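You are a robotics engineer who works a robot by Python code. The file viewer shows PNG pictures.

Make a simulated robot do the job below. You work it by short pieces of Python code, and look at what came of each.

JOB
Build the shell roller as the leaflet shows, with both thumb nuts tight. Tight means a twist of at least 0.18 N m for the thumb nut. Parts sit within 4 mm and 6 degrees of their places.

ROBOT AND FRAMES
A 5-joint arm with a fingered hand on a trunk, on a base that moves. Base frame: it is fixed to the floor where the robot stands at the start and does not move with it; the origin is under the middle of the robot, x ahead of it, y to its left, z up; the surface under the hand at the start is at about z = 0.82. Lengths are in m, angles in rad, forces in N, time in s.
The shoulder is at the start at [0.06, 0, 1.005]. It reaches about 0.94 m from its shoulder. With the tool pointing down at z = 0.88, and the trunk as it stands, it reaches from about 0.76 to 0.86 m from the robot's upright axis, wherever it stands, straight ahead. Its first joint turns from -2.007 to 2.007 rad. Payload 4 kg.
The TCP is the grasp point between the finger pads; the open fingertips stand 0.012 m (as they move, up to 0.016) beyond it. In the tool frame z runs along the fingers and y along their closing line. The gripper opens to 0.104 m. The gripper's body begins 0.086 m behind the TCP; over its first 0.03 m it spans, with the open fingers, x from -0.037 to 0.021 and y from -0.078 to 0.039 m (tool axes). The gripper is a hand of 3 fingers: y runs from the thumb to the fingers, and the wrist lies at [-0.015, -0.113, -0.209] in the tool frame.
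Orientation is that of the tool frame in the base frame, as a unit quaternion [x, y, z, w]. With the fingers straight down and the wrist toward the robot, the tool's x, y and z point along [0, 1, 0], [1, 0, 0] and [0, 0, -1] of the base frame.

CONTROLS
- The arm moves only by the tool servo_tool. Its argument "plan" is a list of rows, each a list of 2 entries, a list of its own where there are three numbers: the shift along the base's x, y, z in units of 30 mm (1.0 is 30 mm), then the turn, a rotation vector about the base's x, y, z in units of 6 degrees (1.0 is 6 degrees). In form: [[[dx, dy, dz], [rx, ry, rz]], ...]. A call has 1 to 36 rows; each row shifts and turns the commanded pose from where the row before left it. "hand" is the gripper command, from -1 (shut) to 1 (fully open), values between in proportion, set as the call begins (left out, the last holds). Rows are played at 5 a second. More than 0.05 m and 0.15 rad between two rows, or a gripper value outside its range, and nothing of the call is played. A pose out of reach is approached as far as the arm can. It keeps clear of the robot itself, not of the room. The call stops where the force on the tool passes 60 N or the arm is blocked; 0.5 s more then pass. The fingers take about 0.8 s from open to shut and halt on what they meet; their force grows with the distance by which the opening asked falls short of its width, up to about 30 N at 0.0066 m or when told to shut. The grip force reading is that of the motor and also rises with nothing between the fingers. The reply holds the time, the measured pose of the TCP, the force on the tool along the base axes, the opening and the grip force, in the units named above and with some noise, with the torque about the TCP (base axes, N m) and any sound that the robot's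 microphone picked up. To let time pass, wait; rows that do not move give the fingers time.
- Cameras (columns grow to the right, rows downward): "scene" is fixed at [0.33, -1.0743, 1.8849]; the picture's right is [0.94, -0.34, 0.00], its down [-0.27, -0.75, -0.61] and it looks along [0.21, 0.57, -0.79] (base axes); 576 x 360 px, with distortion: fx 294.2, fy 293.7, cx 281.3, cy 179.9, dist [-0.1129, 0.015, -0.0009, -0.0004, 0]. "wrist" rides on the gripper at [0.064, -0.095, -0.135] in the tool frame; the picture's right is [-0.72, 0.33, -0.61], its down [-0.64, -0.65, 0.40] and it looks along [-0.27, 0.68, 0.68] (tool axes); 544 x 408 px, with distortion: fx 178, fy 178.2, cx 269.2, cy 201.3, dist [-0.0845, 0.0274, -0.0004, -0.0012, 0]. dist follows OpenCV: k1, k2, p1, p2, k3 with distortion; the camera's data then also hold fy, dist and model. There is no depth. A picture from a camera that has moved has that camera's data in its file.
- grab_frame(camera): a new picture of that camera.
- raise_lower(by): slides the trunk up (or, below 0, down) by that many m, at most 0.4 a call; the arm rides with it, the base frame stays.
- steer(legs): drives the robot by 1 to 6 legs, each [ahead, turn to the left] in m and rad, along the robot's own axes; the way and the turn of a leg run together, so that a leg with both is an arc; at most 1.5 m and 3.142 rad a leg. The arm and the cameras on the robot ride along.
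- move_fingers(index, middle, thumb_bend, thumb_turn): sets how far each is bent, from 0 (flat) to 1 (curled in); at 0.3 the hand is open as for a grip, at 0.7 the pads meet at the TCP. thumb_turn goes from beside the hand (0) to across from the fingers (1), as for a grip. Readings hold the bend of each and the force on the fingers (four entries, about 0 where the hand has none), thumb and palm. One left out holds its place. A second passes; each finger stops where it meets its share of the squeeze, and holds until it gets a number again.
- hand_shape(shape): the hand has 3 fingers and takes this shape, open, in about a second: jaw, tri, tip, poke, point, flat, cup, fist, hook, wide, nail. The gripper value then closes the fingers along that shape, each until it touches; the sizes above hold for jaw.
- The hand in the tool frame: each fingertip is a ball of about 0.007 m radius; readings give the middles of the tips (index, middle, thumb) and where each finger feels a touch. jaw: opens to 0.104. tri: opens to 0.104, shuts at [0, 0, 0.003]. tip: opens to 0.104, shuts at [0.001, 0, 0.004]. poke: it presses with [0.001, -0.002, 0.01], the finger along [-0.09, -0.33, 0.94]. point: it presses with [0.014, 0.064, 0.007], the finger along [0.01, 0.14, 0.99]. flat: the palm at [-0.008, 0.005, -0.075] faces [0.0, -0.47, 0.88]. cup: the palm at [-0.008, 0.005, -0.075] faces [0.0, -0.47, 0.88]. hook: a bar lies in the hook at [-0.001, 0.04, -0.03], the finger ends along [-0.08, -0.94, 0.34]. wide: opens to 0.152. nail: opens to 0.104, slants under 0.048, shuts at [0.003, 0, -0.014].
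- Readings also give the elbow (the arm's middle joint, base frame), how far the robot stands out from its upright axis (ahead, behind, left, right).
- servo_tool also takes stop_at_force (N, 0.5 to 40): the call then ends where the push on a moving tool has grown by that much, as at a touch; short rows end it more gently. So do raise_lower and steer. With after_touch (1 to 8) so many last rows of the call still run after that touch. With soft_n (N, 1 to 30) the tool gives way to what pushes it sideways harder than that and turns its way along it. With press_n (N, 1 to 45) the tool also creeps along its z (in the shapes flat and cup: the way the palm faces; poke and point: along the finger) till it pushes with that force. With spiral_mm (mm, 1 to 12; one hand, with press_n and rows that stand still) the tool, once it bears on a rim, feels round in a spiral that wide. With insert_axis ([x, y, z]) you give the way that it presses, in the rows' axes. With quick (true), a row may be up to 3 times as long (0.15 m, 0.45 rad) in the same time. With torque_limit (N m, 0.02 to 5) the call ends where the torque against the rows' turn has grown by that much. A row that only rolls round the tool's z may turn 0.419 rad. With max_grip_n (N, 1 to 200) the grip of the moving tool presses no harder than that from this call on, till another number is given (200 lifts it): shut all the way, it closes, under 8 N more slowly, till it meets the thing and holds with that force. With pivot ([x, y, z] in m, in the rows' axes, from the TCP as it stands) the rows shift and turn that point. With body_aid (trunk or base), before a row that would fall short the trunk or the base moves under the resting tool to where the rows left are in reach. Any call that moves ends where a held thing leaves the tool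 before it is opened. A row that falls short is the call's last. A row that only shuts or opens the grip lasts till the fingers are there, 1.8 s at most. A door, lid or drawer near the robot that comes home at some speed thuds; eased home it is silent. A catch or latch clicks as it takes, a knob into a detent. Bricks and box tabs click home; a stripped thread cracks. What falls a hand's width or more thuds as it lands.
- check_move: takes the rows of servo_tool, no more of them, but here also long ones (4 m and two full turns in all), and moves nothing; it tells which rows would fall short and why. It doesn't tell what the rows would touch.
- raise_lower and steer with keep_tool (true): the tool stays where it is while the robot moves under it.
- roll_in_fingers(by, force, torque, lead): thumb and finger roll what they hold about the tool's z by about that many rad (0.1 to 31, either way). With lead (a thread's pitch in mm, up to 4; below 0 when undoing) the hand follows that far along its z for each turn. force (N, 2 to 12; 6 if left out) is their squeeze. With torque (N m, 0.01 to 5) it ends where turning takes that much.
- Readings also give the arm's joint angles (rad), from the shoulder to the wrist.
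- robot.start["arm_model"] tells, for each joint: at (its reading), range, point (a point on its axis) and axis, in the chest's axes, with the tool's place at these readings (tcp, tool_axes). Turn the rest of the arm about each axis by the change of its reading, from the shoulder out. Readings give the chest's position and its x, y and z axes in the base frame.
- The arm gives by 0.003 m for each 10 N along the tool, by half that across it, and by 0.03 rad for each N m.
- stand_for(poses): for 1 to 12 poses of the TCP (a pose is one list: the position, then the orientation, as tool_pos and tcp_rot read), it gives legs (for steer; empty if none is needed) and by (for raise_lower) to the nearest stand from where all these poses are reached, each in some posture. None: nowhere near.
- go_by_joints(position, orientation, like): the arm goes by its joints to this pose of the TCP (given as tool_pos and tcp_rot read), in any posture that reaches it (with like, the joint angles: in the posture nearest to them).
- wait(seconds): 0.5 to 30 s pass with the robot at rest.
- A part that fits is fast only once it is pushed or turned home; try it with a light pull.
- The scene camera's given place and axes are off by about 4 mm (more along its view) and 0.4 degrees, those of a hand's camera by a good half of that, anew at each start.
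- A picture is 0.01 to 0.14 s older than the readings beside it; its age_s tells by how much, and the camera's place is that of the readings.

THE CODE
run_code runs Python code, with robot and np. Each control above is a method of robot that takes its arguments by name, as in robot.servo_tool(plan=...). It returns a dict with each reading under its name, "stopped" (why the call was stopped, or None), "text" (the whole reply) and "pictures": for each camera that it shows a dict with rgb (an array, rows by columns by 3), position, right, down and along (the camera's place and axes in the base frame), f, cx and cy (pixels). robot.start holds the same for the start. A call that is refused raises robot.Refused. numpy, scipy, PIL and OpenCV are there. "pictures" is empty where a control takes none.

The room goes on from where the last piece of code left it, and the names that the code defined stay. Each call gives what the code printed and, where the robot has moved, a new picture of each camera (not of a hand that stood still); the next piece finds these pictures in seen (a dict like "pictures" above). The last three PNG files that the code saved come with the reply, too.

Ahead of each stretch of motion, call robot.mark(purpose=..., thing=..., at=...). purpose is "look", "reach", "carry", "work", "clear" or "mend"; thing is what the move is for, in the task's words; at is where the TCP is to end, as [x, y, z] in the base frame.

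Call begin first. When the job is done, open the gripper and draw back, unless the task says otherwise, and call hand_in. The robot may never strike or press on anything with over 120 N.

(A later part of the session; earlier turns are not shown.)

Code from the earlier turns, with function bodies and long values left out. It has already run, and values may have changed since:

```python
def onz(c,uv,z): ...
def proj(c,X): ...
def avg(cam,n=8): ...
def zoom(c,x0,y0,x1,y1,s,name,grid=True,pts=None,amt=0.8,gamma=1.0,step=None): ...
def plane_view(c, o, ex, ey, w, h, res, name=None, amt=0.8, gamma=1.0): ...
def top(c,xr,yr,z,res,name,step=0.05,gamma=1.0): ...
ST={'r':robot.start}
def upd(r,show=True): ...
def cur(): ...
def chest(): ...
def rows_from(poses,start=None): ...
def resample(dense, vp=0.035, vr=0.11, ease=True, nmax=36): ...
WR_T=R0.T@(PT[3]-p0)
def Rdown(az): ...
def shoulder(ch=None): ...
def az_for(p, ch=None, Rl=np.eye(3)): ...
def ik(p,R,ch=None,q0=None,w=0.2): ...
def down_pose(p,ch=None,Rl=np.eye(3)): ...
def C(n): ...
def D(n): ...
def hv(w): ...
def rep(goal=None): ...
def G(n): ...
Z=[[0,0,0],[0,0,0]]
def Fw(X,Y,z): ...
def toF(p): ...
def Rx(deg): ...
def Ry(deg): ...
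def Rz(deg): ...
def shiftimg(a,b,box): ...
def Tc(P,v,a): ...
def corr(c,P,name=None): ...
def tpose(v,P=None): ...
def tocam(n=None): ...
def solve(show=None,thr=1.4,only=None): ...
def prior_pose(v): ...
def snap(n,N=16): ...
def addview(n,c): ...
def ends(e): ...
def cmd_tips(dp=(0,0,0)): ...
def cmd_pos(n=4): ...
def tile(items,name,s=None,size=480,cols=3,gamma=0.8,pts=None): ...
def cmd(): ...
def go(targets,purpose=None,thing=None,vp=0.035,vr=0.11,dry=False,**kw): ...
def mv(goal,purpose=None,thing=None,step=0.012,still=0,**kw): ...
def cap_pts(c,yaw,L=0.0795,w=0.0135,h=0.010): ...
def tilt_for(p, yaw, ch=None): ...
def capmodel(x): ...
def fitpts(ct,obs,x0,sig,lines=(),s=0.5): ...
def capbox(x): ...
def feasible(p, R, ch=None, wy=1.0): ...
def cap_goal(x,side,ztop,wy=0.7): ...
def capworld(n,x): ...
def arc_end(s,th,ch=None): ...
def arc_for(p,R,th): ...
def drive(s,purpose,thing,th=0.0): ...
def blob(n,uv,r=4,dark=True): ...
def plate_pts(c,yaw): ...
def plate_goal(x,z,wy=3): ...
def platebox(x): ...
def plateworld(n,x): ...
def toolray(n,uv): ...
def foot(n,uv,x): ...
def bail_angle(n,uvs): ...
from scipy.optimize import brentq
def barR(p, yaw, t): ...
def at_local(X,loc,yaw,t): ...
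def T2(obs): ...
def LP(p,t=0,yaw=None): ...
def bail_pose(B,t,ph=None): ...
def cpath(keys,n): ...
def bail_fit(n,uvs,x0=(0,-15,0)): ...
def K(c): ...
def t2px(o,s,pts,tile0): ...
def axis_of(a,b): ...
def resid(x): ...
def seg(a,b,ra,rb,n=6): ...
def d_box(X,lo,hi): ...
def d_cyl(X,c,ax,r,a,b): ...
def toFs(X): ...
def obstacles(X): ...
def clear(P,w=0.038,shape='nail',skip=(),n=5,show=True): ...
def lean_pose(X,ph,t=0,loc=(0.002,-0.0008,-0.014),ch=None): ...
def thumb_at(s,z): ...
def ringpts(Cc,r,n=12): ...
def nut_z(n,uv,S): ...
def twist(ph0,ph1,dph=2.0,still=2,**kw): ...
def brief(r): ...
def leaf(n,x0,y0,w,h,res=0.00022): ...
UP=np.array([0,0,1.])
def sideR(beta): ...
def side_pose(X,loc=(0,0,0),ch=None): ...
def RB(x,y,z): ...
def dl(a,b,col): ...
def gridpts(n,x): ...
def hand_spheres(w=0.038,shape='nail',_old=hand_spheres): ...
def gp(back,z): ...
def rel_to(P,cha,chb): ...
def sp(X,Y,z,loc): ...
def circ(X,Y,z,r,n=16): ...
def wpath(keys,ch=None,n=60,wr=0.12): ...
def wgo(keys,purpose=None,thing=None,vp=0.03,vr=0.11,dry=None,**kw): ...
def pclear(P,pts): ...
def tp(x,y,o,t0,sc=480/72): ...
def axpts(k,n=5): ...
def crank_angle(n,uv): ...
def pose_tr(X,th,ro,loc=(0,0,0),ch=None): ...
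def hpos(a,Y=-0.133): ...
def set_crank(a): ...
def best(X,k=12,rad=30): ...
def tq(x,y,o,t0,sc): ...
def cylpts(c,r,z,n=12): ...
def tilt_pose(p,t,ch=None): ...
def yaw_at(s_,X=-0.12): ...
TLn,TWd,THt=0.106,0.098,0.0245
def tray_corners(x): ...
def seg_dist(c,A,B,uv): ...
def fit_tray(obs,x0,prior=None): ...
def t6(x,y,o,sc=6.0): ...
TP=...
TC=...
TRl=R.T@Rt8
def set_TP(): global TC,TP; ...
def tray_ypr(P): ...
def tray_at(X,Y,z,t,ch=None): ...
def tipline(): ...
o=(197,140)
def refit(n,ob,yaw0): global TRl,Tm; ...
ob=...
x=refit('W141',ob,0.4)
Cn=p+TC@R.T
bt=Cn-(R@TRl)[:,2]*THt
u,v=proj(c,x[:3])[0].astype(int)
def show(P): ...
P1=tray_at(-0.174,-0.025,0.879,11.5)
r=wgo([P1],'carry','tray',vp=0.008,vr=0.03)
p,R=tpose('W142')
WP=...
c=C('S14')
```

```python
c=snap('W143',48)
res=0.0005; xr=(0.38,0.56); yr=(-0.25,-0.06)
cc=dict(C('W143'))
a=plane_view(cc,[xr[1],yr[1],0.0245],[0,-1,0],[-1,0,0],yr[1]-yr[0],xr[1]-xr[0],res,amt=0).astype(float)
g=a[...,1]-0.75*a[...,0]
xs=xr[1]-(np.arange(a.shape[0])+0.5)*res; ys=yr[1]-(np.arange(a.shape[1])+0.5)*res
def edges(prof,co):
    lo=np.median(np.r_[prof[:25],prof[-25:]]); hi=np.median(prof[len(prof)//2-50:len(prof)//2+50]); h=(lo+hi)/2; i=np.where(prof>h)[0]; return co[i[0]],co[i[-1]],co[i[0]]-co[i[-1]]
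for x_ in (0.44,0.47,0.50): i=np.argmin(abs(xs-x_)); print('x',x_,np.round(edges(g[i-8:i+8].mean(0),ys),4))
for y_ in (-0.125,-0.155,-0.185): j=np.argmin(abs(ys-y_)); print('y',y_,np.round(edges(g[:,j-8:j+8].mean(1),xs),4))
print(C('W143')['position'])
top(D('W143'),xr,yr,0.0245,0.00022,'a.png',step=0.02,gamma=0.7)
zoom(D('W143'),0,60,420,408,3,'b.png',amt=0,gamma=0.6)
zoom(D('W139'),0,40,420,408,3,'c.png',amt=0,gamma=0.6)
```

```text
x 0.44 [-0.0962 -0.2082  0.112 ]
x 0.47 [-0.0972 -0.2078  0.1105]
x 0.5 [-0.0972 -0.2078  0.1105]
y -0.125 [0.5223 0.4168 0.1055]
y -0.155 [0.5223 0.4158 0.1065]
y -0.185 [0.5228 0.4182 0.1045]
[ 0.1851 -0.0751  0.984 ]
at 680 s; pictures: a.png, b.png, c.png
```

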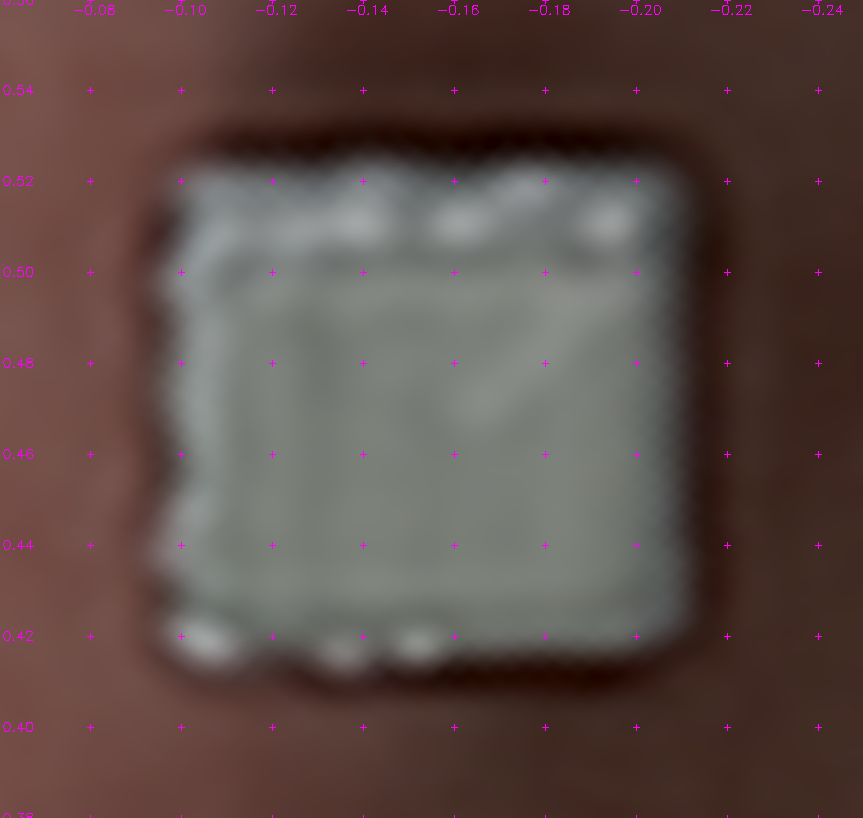

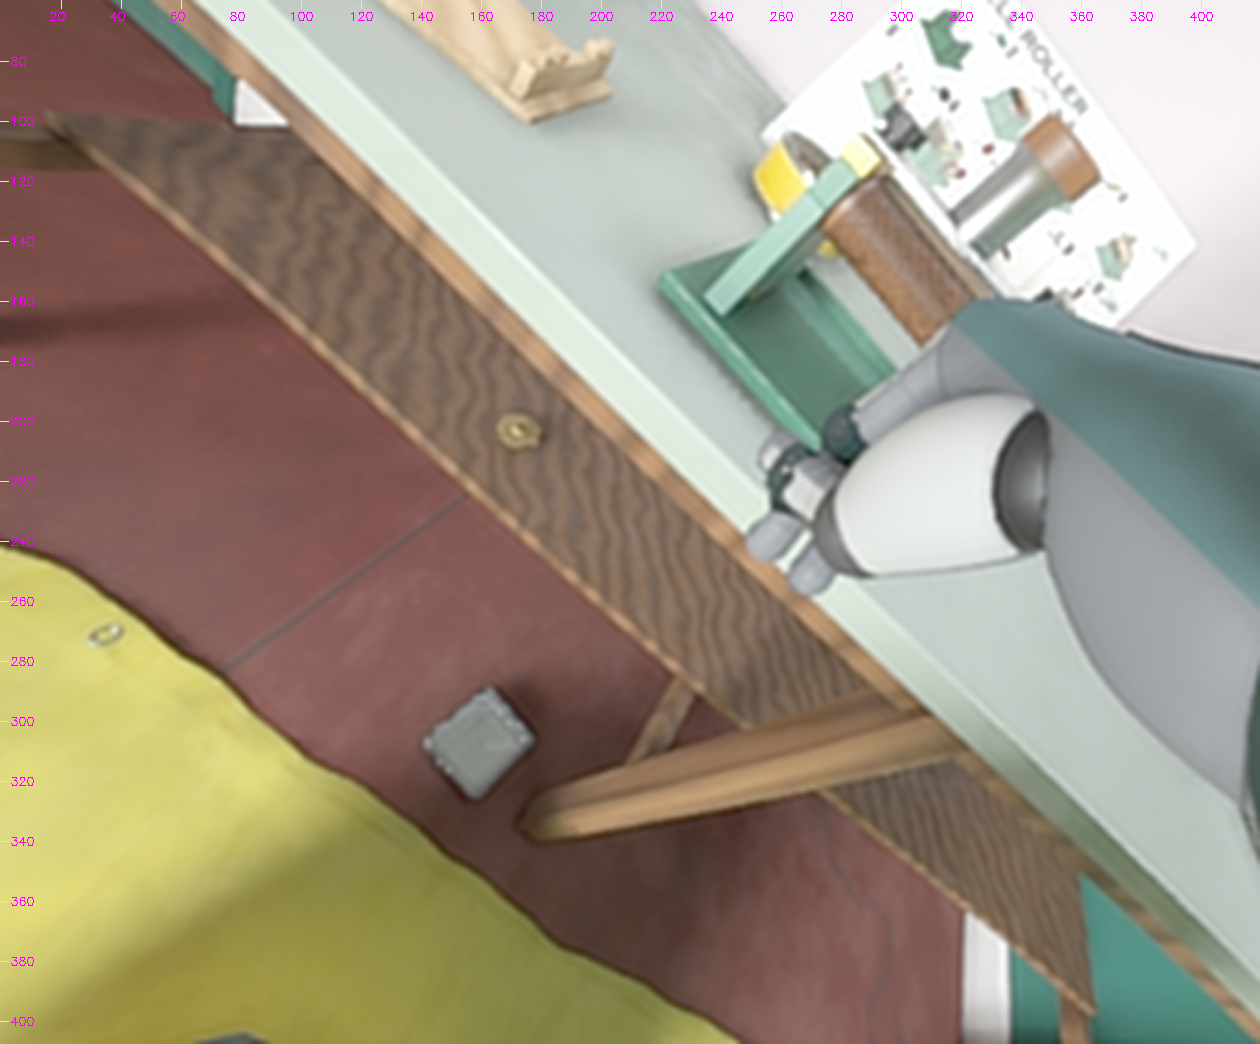

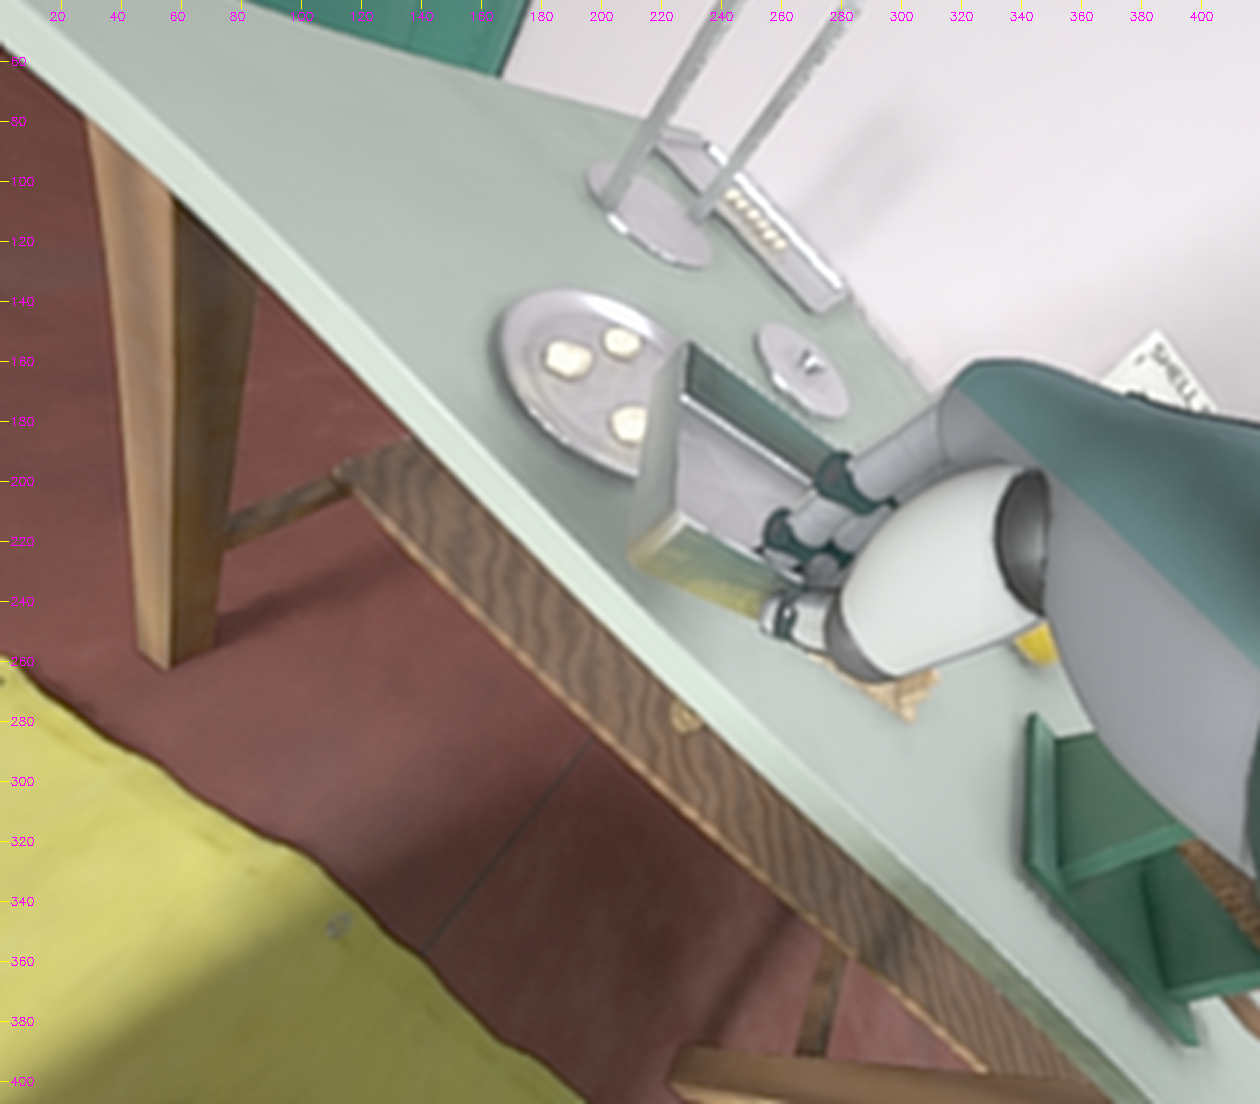

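```python
print('brass',T2([('W143',(172,203)),('W139',(228,279.5)),('W141',(179,217))]))
print('board corner',T2([('W143',(15,98)),('W139',(111,196))]))
print('board/stretcher',T2([('W143',(226,285)),('W139',(277,357))]))
print('leg foot',T2([('W143',(176,337)),('W139',(224,395))]))
for n,uvs in [('W143',[(100,170),(200,261),(250,301),(330,375)]),('W139',[(150,237),(250,331),(320,391)])]:
    for uv in uvs: print(n,uv,[np.array(onz(C(n),uv,z)).ravel().round(3) for z in (0.15,0.2,0.25)])
top(D('W143'),(0.2,1.1),(-0.8,0.5),0.2,0.0012,'a.png',step=0.1,gamma=0.6)
top(D('W139'),(0.2,1.1),(-0.8,0.5),0.2,0.0012,'b.png',step=0.1,gamma=0.6)
zoom(C('S14'),90,90,330,360,4,'c.png',gamma=0.7)
```

```text
brass (array([0.6294, 0.1519, 0.3347]), [[-0.1, 0.5], [1.1, -1.0], [-1.1, 0.3]])
board corner (array([0.4441, 0.6864, 0.3136]), [[0.1, -0.0], [-0.1, 0.0]])
board/stretcher (array([ 0.5973, -0.2467,  0.3115]), [[-0.9, 0.8], [0.7, -0.9]])
leg foot (array([ 0.4765, -0.3221, -0.0816]), [[1.1, -1.4], [-0.9, 1.7]])
W143 (100, 170) [array([0.571, 0.492, 0.15 ]), array([0.548, 0.458, 0.2  ]), array([0.525, 0.424, 0.25 ])]
W143 (200, 261) [array([ 0.678, -0.11 ,  0.15 ]), array([ 0.648, -0.108,  0.2  ]), array([ 0.619, -0.106,  0.25 ])]
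W143 (250, 301) [array([ 0.749, -0.447,  0.15 ]), array([ 0.715, -0.424,  0.2  ]), array([ 0.681, -0.402,  0.25 ])]
W143 (330, 375) [array([ 0.832, -1.151,  0.15 ]), array([ 0.793, -1.087,  0.2  ]), array([ 0.754, -1.022,  0.25 ])]
W139 (150, 237) [array([0.549, 0.522, 0.15 ]), array([0.527, 0.508, 0.2  ]), array([0.504, 0.495, 0.25 ])]
W139 (250, 331) [array([ 0.664, -0.153,  0.15 ]), array([ 0.634, -0.128,  0.2  ]), array([ 0.605, -0.103,  0.25 ])]
W139 (320, 391) [array([ 0.77 , -0.721,  0.15 ]), array([ 0.735, -0.663,  0.2  ]), array([ 0.7  , -0.606,  0.25 ])]
at 680 s; pictures: a.png, b.png, c.png
```

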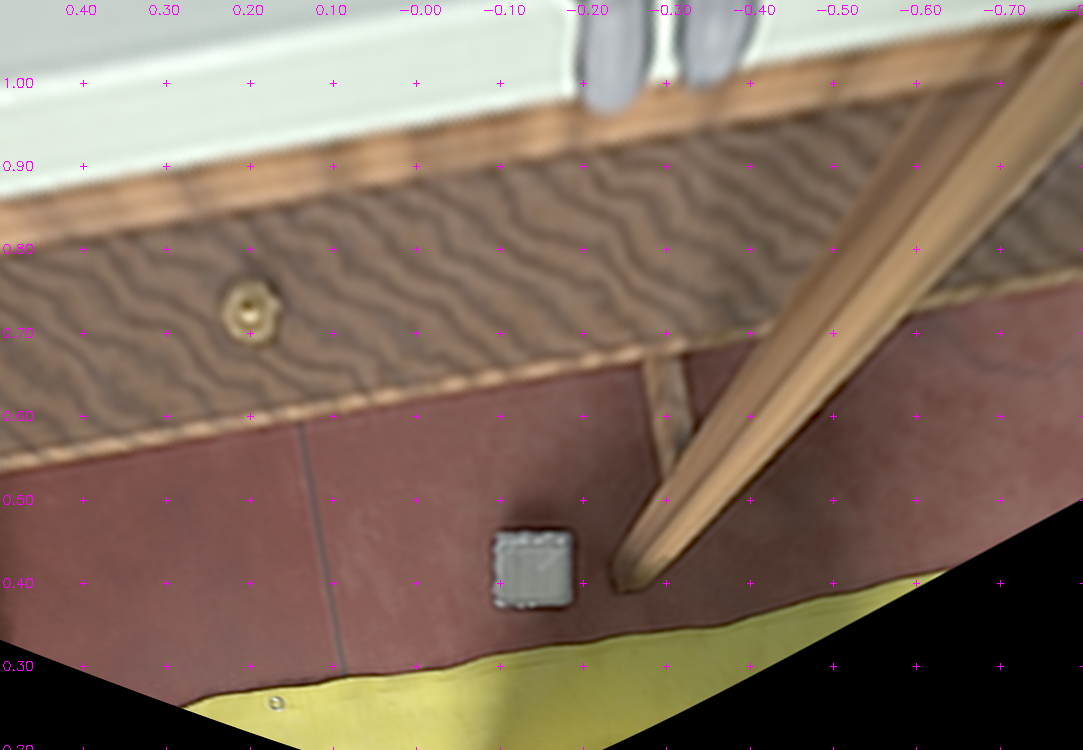

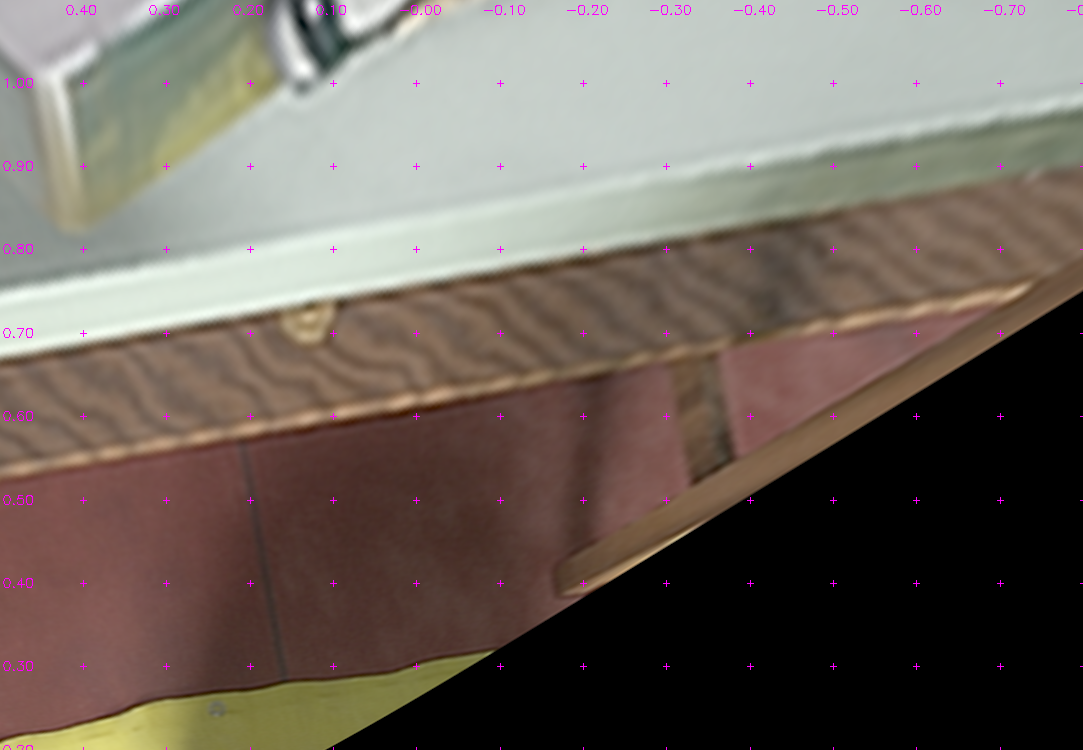

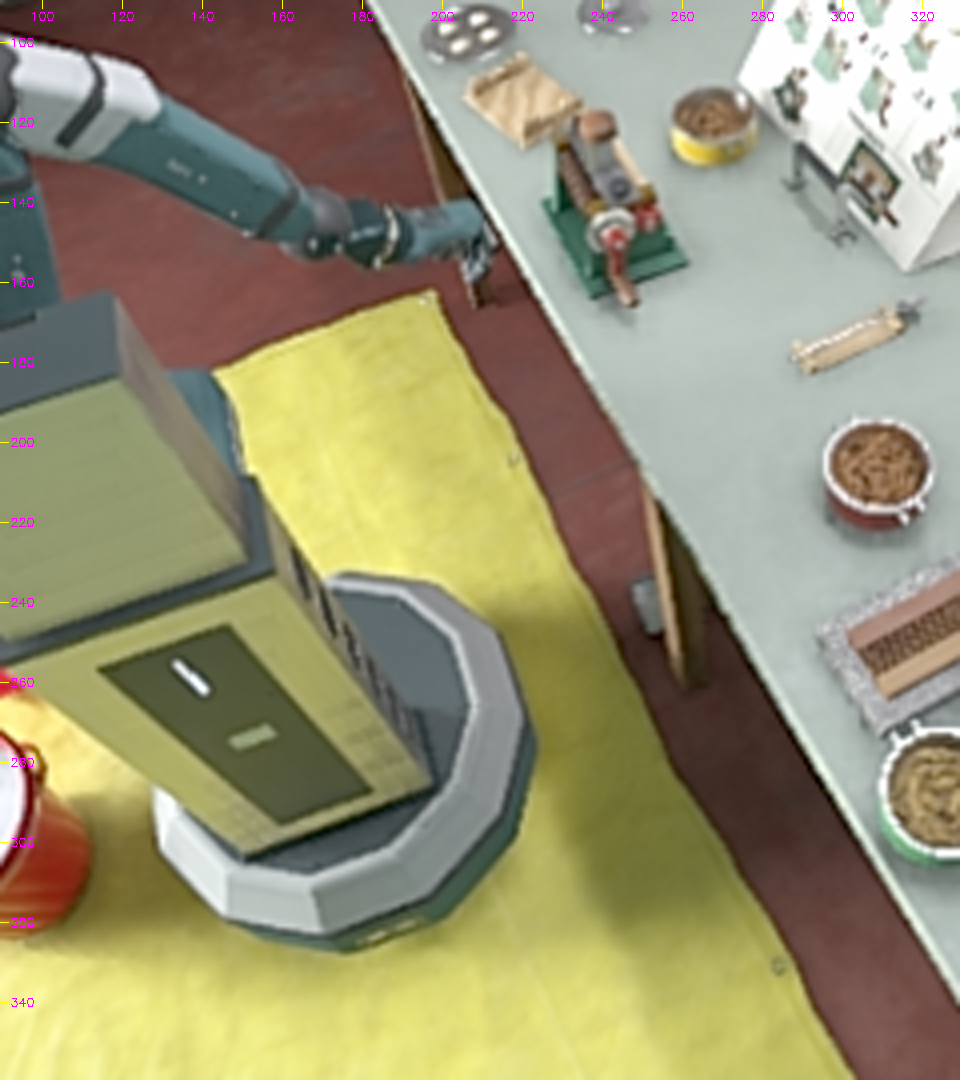

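```python
_obst0=obstacles
def obstacles(X):
    D_=_obst0(X); u=X[:,0]*0.987+X[:,1]*0.162; v=-X[:,0]*0.162+X[:,1]*0.987; U=np.c_[u,v,X[:,2]]
    D_['apron']=d_box(U,(0.375,-1.4,0.68),(1.0,0.7,0.79)); D_['shelf']=d_box(U,(0.545,-1.4,0.28),(0.9,0.62,0.325))
    D_['leg']=d_box(U,(0.375,-0.425,0.0),(0.445,-0.35,0.79)); D_['stretcher']=d_box(U,(0.4,-0.41,0.24),(0.9,-0.355,0.31)); D_['floor']=X[:,2].copy()
    return D_
LG=np.array([[0.987*u-0.162*v,0.162*u+0.987*v,z] for u in (0.375,0.445) for v in (-0.425,-0.35) for z in (0,0.3,0.6)])
zoom(D('W143'),120,230,380,408,4,'a.png',amt=0,gamma=0.6,pts=proj(C('W143'),LG))
zoom(C('S14'),220,190,300,280,9,'b.png',gamma=0.6,pts=proj(C('S14'),LG))
def arm_pts(P,ch=None):
    ch=chest() if ch is None else ch; q=ik(*P,ch=ch)[0]; s=shoulder(ch); w=P[0]+P[1]@WR_T; d=w-s; d[2]=0; d/=np.linalg.norm(d)
    e=s+0.3425*(np.sin(q[1]+0.1)*d+np.cos(q[1]+0.1)*UP)
    return np.r_[np.linspace(s,e,5),np.linspace(e,w,7)]
print(arm_pts(cur())[4], ST['r']['elbow'])
def aclear(P,ch=None):
    o=obstacles(arm_pts(P,ch)); return sorted((round(float(d.min()-0.06)*1000),k) for k,d in o.items())[0]
p,R=cur()
for dz in (0,-0.05,-0.1,-0.15,-0.2,-0.3,-0.4):
    ch=chest(); ch[2]+=dz; P=(p+[0,0,dz],R); print(dz,clear(P,0.004,'tri',show=False)[:2],aclear(P,ch))
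```

```text
[-0.0311 -0.2206  1.344 ] [-0.0305, -0.217, 1.3432]
0 [(63.3, 'middle', 'table'), (65.1, 'index', 'table')] (242, 'wall')
-0.05 [(33.3, 'middle', 'table'), (35.3, 'index', 'table')] (219, 'table')
-0.1 [(17.6, 'middle', 'table'), (20.1, 'index', 'table')] (189, 'table')
-0.15 [(22.7, 'middle', 'table'), (25.1, 'index', 'table')] (167, 'table')
-0.2 [(35.2, 'palm', 'table'), (35.6, 'middle', 'apron')] (154, 'table')
-0.3 [(51.7, 'palm', 'apron'), (54.3, 'middle', 'apron')] (153, 'table')
-0.4 [(112.0, 'palm', 'apron'), (129.8, 'middle', 'apron')] (171, 'apron')
at 680 s; pictures: a.png, b.png
```

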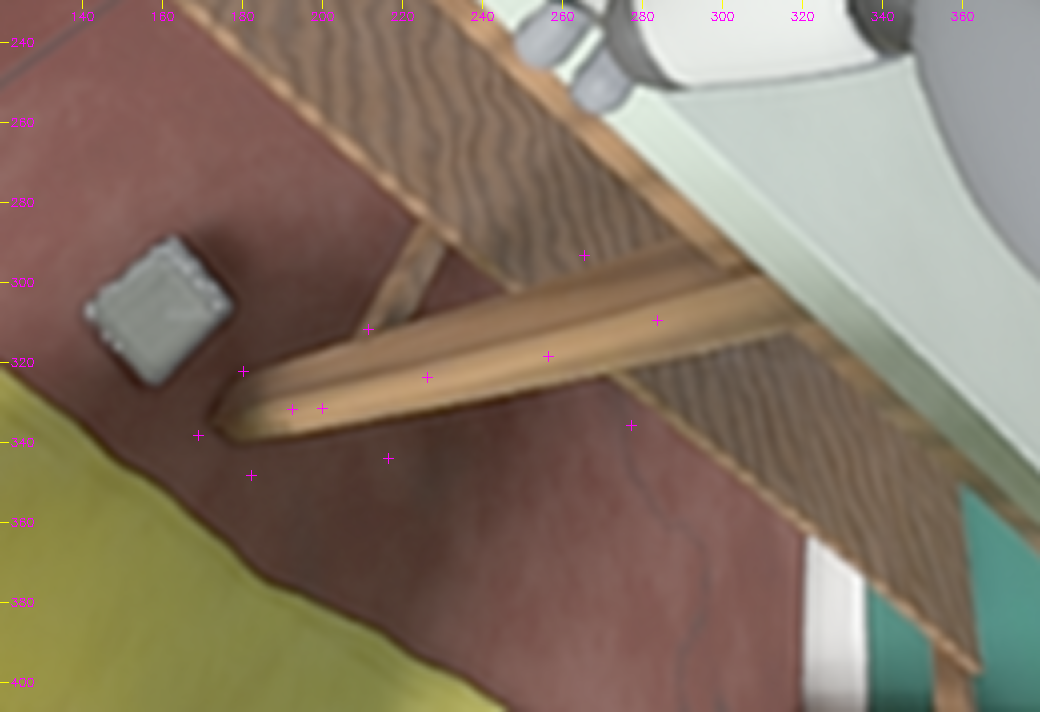

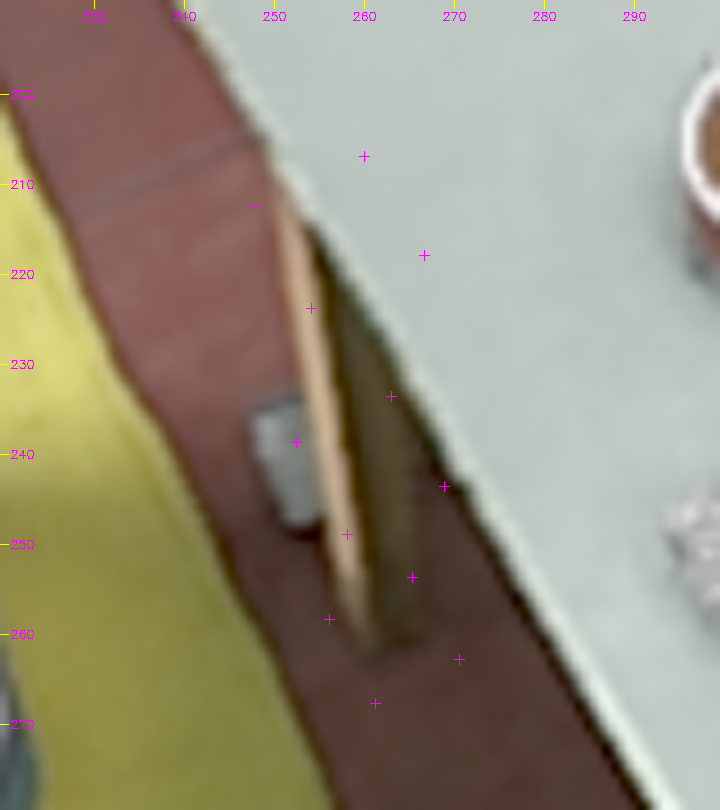

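```python
_obst1=obstacles
def obstacles(X):
    D_=_obst1(X); u=X[:,0]*0.987+X[:,1]*0.162; v=-X[:,0]*0.162+X[:,1]*0.987; U=np.c_[u,v,X[:,2]]
    D_['leg']=d_box(U,(0.38,-0.415,0.0),(0.45,-0.335,0.79)); return D_
P1=down_pose([0.285,-0.095,0.85]); print(ik(*P1))
r=wgo([P1],'mend','tray',vp=0.015,vr=0.07,hand=hv(0.016),max_grip_n=12); print(r['fingertips'],r['bend'])
p,R=cur(); m=[clear((p+[0,0,dz],R),0.016,'tri',show=False)[0] for dz in np.linspace(0,-0.4,17)]; print(min(m))
if min(m)[0]>20:
    robot.mark(purpose='mend',thing='tray',at=list(map(float,p+[0,0,-0.4])))
    r=upd(robot.raise_lower(by=-0.4),False); rep(); print(chest())
    c=snap('W144')
```

```text
(array([ 1.3046,  0.0817,  2.5072, -0.0931, -0.0001]), np.float64(2.3638248631320688e-06), np.float64(4.1728910801364136e-05))
t 681.5 stop=None p=[ 0.2838 -0.0957  0.851 ] F=[0.0, -0.9, 0.2] T=[-0.01, 0.0, -0.01] w=0.0154 g=0.0 err mm [-1.2 -0.7  1. ] deg [ 0.3 -0.2 -0.2]
[[0.0095, 0.0152, 0.0042], [-0.0096, 0.0155, 0.0036], [0.0002, -0.0159, 0.0033]] [0.64, 0.64, 0.64, 1.0]
(40.2, 'middle', 'table')
t 686.8 stop=None p=[ 0.2825 -0.0945  0.451 ] F=[0.0, 0.4, -0.3] T=[-0.02, 0.0, 0.04] w=0.0155 g=0.1
[-0.082  -0.2959  0.61    1.632 ]
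at 687 s; pictures: scene, wrist
```

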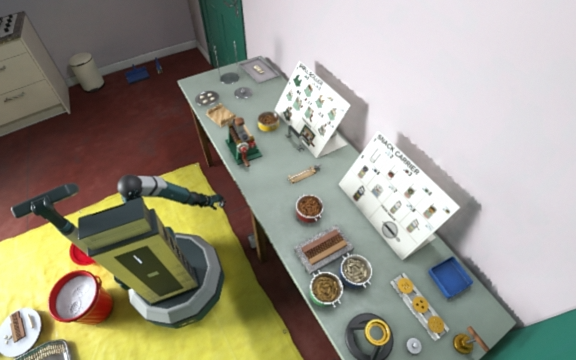

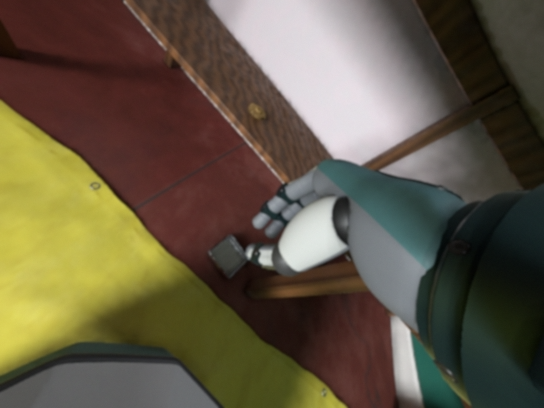

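```python
top(D('W144'),(0.38,0.56),(-0.25,-0.06),0.0245,0.00022,'a.png',step=0.02,gamma=0.6)
def yaw_pose(p,yaw,t=0.0):
    # level pinch axis of the given yaw (deg), leaned about it as the arm needs
    y=np.radians(yaw); ph=brentq(lambda ph:(az_for(p,None,Rx(-t)@Ry(ph))-y+np.pi)%(2*np.pi)-np.pi,-55,55); return (np.array(p,float),Rdown(y)@Rx(-t)@Ry(ph)),ph
for pp,yw in [([0.47,-0.125,0.10],0.5),([0.47,-0.125,0.016],0.5),([0.45,-0.135,0.016],53)]:
    P,ph=yaw_pose(pp,yw); print(ph,P[1][:,2].round(2),ik(*P,q0=np.array([1.5,1.5,1.3,0,0])),clear(P,0.12,'jaw',show=False)[:4],aclear(P))
P,ph=yaw_pose([0.47,-0.125,0.10],0.5)
poses=resample(wpath([cmd(),P]),0.035,0.11); print(len(poses),min(clear(Q_,0.15,'jaw',show=False)[0] for Q_ in poses))
extra=[yaw_pose([0.47,-0.125,0.016],0.5)[0]]+[yaw_pose([0.47-0.02*f,-0.125-0.01*f,0.016],53*f)[0] for f in np.linspace(0.1,1,10)]
print(robot.check_move(plan=rows_from(poses+extra,cmd()))['text'])
```

```text
6.567813660856316 [-0.    0.11 -0.99] (array([ 1.4728,  1.3508,  1.5853, -0.449 ,  0.189 ]), np.float64(7.527629460670019e-07), np.float64(1.8292334777517808e-05)) [(-137.5, 'index', 'leaflet'), (-136.1, 'middle', 'leaflet'), (-74.5, 'palm', 'leaflet'), (-19.7, 'thumb', 'leaflet')] (67, 'leg')
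6.567813660856316 [-0.    0.11 -0.99] (array([ 1.4728,  1.5986,  1.3341, -0.4456,  0.189 ]), np.float64(5.019877692297167e-07), np.float64(1.2200197234039271e-05)) [(-176.5, 'index', 'leaflet'), (-175.0, 'middle', 'leaflet'), (-113.4, 'palm', 'leaflet'), (-58.6, 'thumb', 'leaflet')] (31, 'leaflet')
-39.63026370693566 [ 0.51 -0.38 -0.77] (array([ 1.4096,  1.6603,  1.4601, -0.8872, -0.9425]), np.float64(3.3222208013622854e-06), np.float64(5.95708097281258e-05)) [(-144.6, 'middle', 'leaflet'), (-141.7, 'index', 'leaflet'), (-69.2, 'palm', 'leaflet'), (-55.9, 'thumb', 'leaflet')] (77, 'leaflet')
13 (-150.7, 'index', 'leaflet')
every row is in reach
fingertips at the last pose, as now bent (base frame): [[0.456, -0.12, 0.007], [0.467, -0.129, 0.018], [0.442, -0.149, 0.013]]
at 687 s; pictures: scene, wrist, a.png
```

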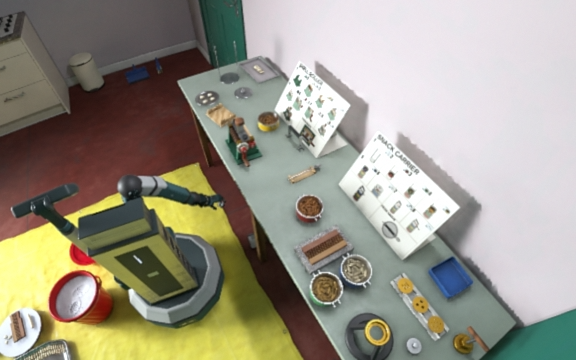

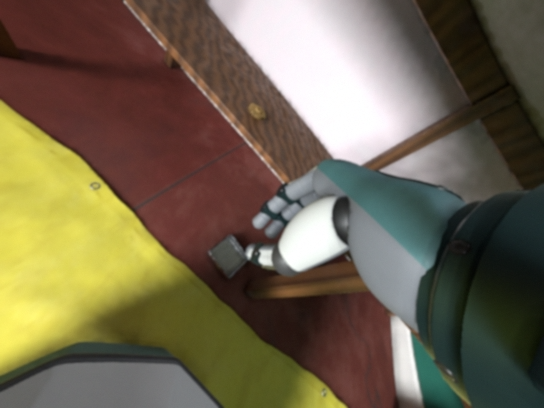

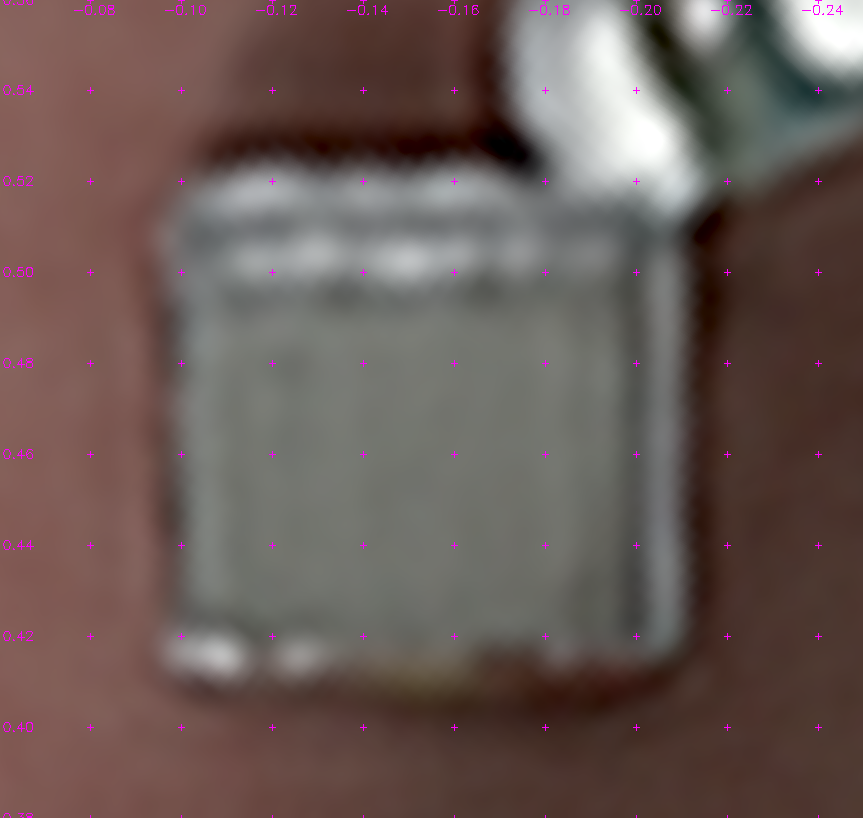

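```python
_obst2=obstacles
def obstacles(X):
    D_=_obst2(X); D_['leaflet']=np.where(X[:,2]>0.8,D_['leaflet'],1.0); return D_
def hw(w): return float(np.clip(2*w/0.152-1,-1,1))
P,ph=yaw_pose([0.467,-0.122,0.065],0.5)
keys=[yaw_pose([0.43,-0.115,0.16],3)[0],P]
poses=resample(wpath([cmd()]+keys),0.035,0.11); m=min(clear(Q_,0.15,'jaw',show=False)[0] for Q_ in poses); print(len(poses),m,min(aclear(Q_) for Q_ in poses))
if m[0]>25:
    robot.mark(purpose='mend',thing='tray',at=list(map(float,P[0])))
    r=upd(robot.hand_shape(shape='wide'),False); rep(); print(r['fingertips'])
    r=wgo(keys,'mend','tray',vp=0.035,hand=hw(0.122)); print(r['fingertips'],r['bend'])
    c=snap('W145')
    FT=np.array([[0.418,-0.1,0.0245],[0.418,-0.206,0.0245],[0.518,-0.206,0.0245],[0.518,-0.1,0.0245]])
    tile([('W145',np.array([0.468,-0.14,0.02]),70)],'a.png',pts=FT,cols=1,size=900,gamma=0.7)
```

```text
14 (52.7, 'middle', 'floor') (70, 'leg')
t 687.7 stop=None p=[ 0.2825 -0.0945  0.4507] F=[0.6, 0.4, 0.0] T=[-0.01, 0.01, 0.02] w=0.1487 g=0.0
[[0.0059, 0.0809, -0.013], [-0.0108, 0.0812, -0.011], [-0.0019, -0.0816, -0.0127]]
t 690.9 stop=None p=[ 0.4663 -0.1219  0.0632] F=[-0.2, -0.2, 0.6] T=[0.0, 0.01, 0.05] w=0.1220 g=0.1 err mm [-0.7  0.1 -1.8] deg [-0.1  0.5  0.3]
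[[0.0051, 0.0678, -0.0021], [-0.0111, 0.0683, -0.0008], [0.0003, -0.0684, -0.0037]] [0.25, 0.25, 0.0, 0.99]
at 691 s; pictures: scene, wrist, a.png
```

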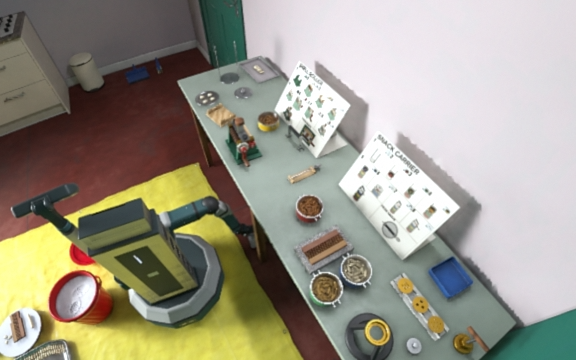

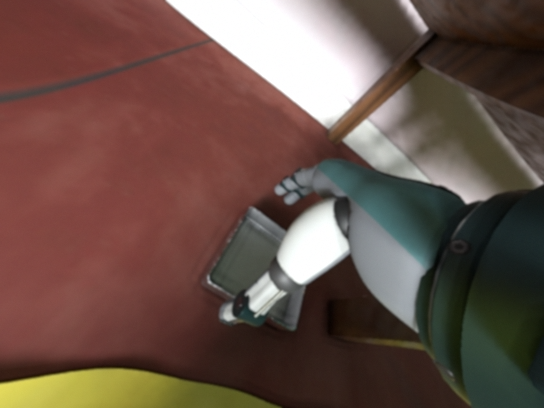

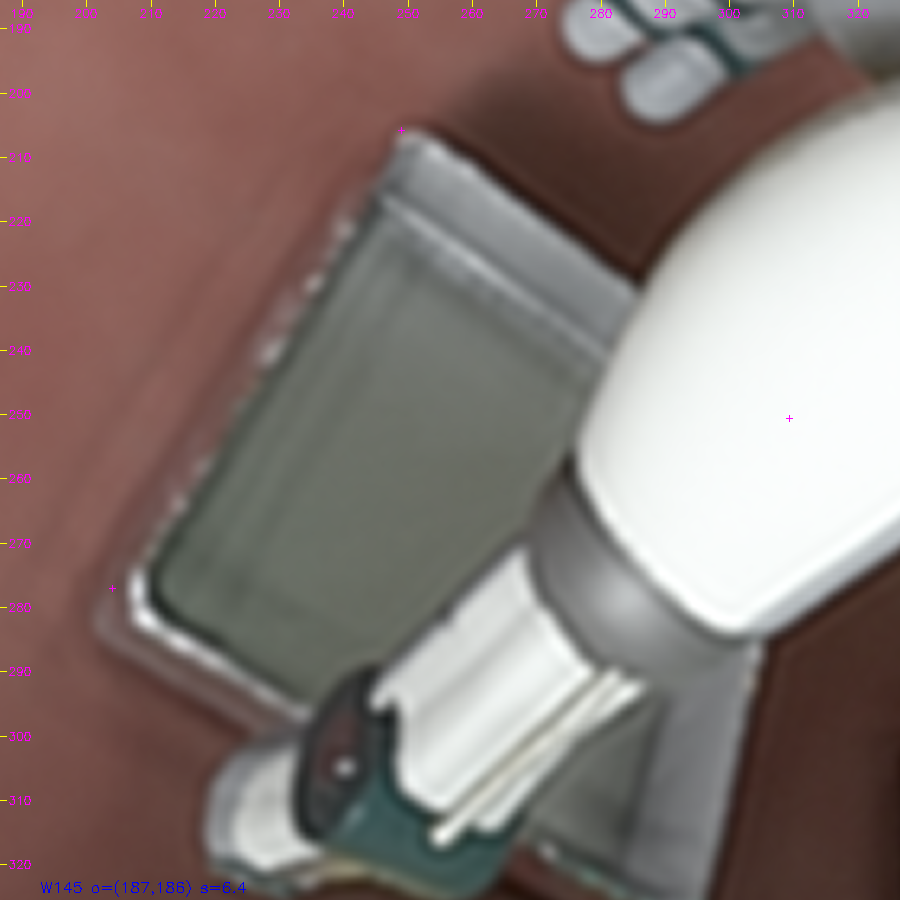

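```python
top(D('W145'),(0.39,0.55),(-0.23,-0.07),0.0245,0.0002,'a.png',step=0.01,gamma=0.7)
```

```text
at 691 s; pictures: a.png
```

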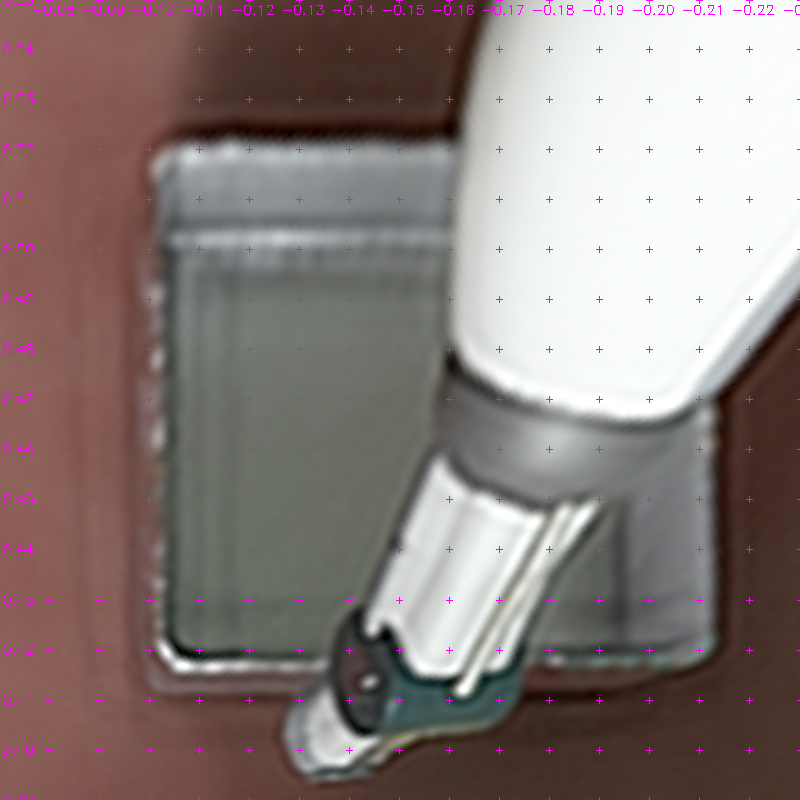

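```python
P,ph=yaw_pose([0.4665,-0.123,0.008],0.7)
r=mv(P,'mend','tray',step=0.005,hand=hw(0.113),stop_at_force=3)
p,R=cur(); print(r['fingertips'],r['finger forces'],r.get('touch')); print((p+np.array(r['fingertips'])@R.T).round(4))
c=snap('W146'); top(D('W146'),(0.39,0.55),(-0.23,-0.07),0.0285,0.0002,'a.png',step=0.01,gamma=0.7)
```

```text
t 694.0 stop=stopped in row 12: the force on the tool changed by as much as was asked; the commanded pose now lies on the row's line, as far along as the tool got p=[ 0.4672 -0.1235  0.0115] F=[-0.7, 0.6, 0.3] T=[0.0, -0.03, 0.02] w=0.1133 g=0.0 err mm [ 0.7 -0.5  3.5] deg [ 0.1 -0.1 -0.1]
   > stopped in row 12: the force on the tool changed by as much as was asked; the commanded pose now lies on the row's line, as far along as the tool got
[[0.0061, 0.0627, 0.0], [-0.0109, 0.0639, 0.0012], [0.0, -0.064, -0.0007]] [0.1, 0.0, 0.0, 0.0, 0.0, 0.0] None
[[ 0.5298 -0.1167  0.0123]
 [ 0.5312 -0.1335  0.0092]
 [ 0.4032 -0.1243  0.0121]]
at 694 s; pictures: scene, wrist, a.png
```

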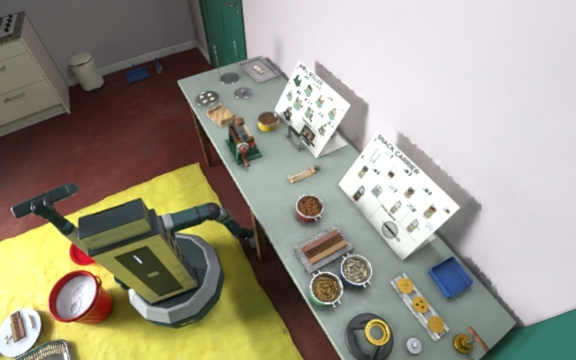

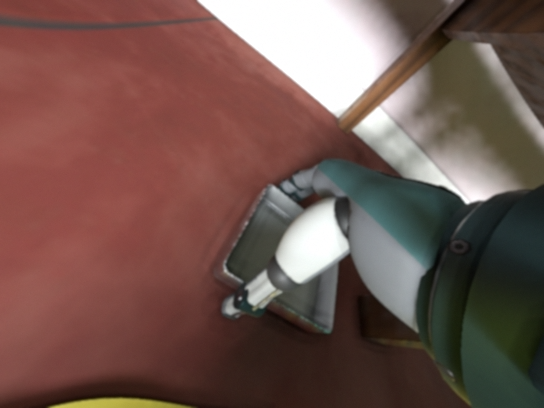

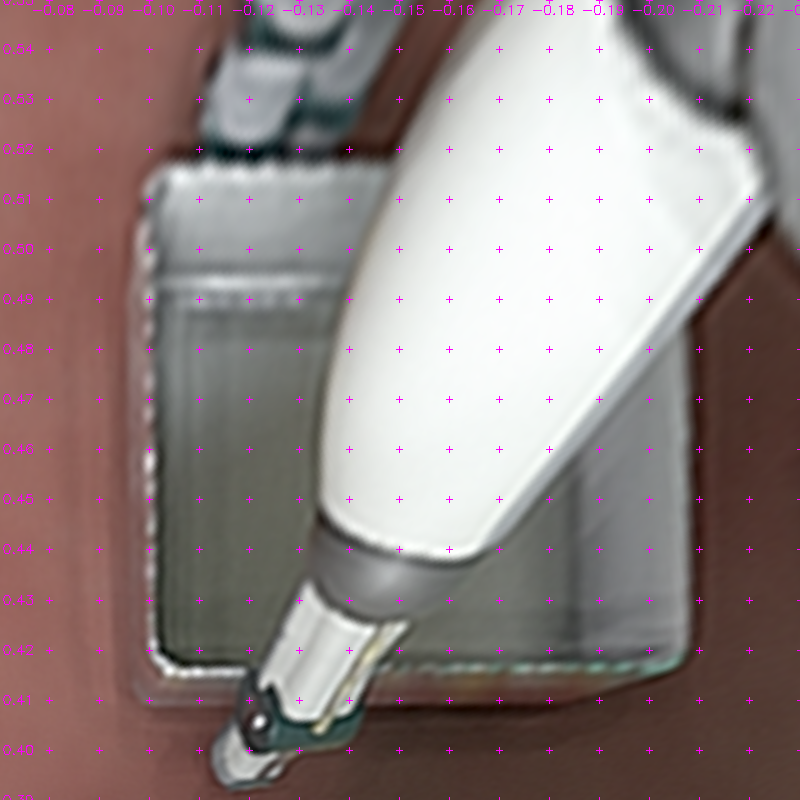

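```python
cT=np.array([0.466,-0.1543,0.0155]); off=0.031
def swivel(yaw): 
    a=np.radians(yaw); return yaw_pose(cT+off*np.array([-np.sin(a),np.cos(a),0]),yaw)
yend=brentq(lambda y: swivel(y)[1]+30,20,55); print(yend)
P0=swivel(0.7)[0]
r=mv(P0,'mend','tray',step=0.005,hand=hw(0.105))
r=upd(robot.servo_tool(plan=[Z],hand=-1,max_grip_n=2),False); rep(); print(r['fingertips'],r['finger forces'])
poses=[swivel(y)[0] for y in np.linspace(0.7,yend,15)[1:]]
m=min(clear(Q_,0.1,'jaw',skip=('floor',),show=False)[0] for Q_ in poses); print(m)
if 0.09<r['gripper_width']<0.104 and m[0]>25:
    s=cmd(); robot.mark(purpose='mend',thing='tray',at=list(map(float,poses[-1][0])))
    r=upd(robot.servo_tool(plan=rows_from(poses,s)),False); rep(poses[-1]); p,R=cur(); print(r['fingertips'],r['finger forces']); print((p+np.array(r['fingertips'])@R.T).round(4))
c=snap('W147'); top(D('W147'),(0.37,0.56),(-0.25,-0.06),0.0275,0.00022,'a.png',step=0.01,gamma=0.7)
```

```text
46.04763033743845
t 695.4 stop=None p=[ 0.467  -0.122   0.0174] F=[0.6, -1.4, 5.9] T=[0.05, -0.23, -0.02] w=0.1026 g=2.0 err mm [1.4 1.3 1.9] deg [ 0.3 -0.3 -0.1]
   > touch: [[0.0059, 0.0506, -0.0079], [-0.0106, 0.0512, 0.0038], [0.0002, -0.0526, -0.0093]]
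t 695.9 stop=None p=[ 0.4664 -0.1204  0.0174] F=[0.1, -2.3, 4.8] T=[0.01, -0.14, -0.02] w=0.1037 g=2.4
   > mean force: [0.49, -1.63, 6.08]
   > touch: [[0.0063, 0.0515, -0.0082], [-0.0114, 0.0504, 0.0033], [-0.0006, -0.0517, -0.0089]]
[[0.0058, 0.0604, 0.0022], [-0.0106, 0.0584, 0.0041], [-0.0009, -0.0612, 0.0006]] [6.8, 0.6, 0.0, 0.0, 6.2, 0.1]
(83.1, 'roll', 'leg')
t 699.0 stop=None p=[ 0.4467 -0.132   0.0195] F=[1.4, 0.6, 8.2] T=[0.29, -0.12, -0.23] w=0.0978 g=2.2 err mm [3.  0.8 4. ] deg [ 0.9 -0.8 -0.4]
   > touch: [[0.0073, 0.0529, -0.0095], [-0.0111, 0.0517, 0.004], [0.001, -0.0509, -0.0086]]
[[0.0034, 0.0615, 0.0012], [-0.0106, 0.0584, 0.0041], [0.0, -0.0586, 0.0023]] [9.0, 0.8, 0.0, 0.1, 4.9, 0.1]
[[ 0.488  -0.0863  0.0181]
 [ 0.4955 -0.0981  0.0225]
 [ 0.4066 -0.1747  0.0163]]
at 699 s; pictures: scene, wrist, a.png
```

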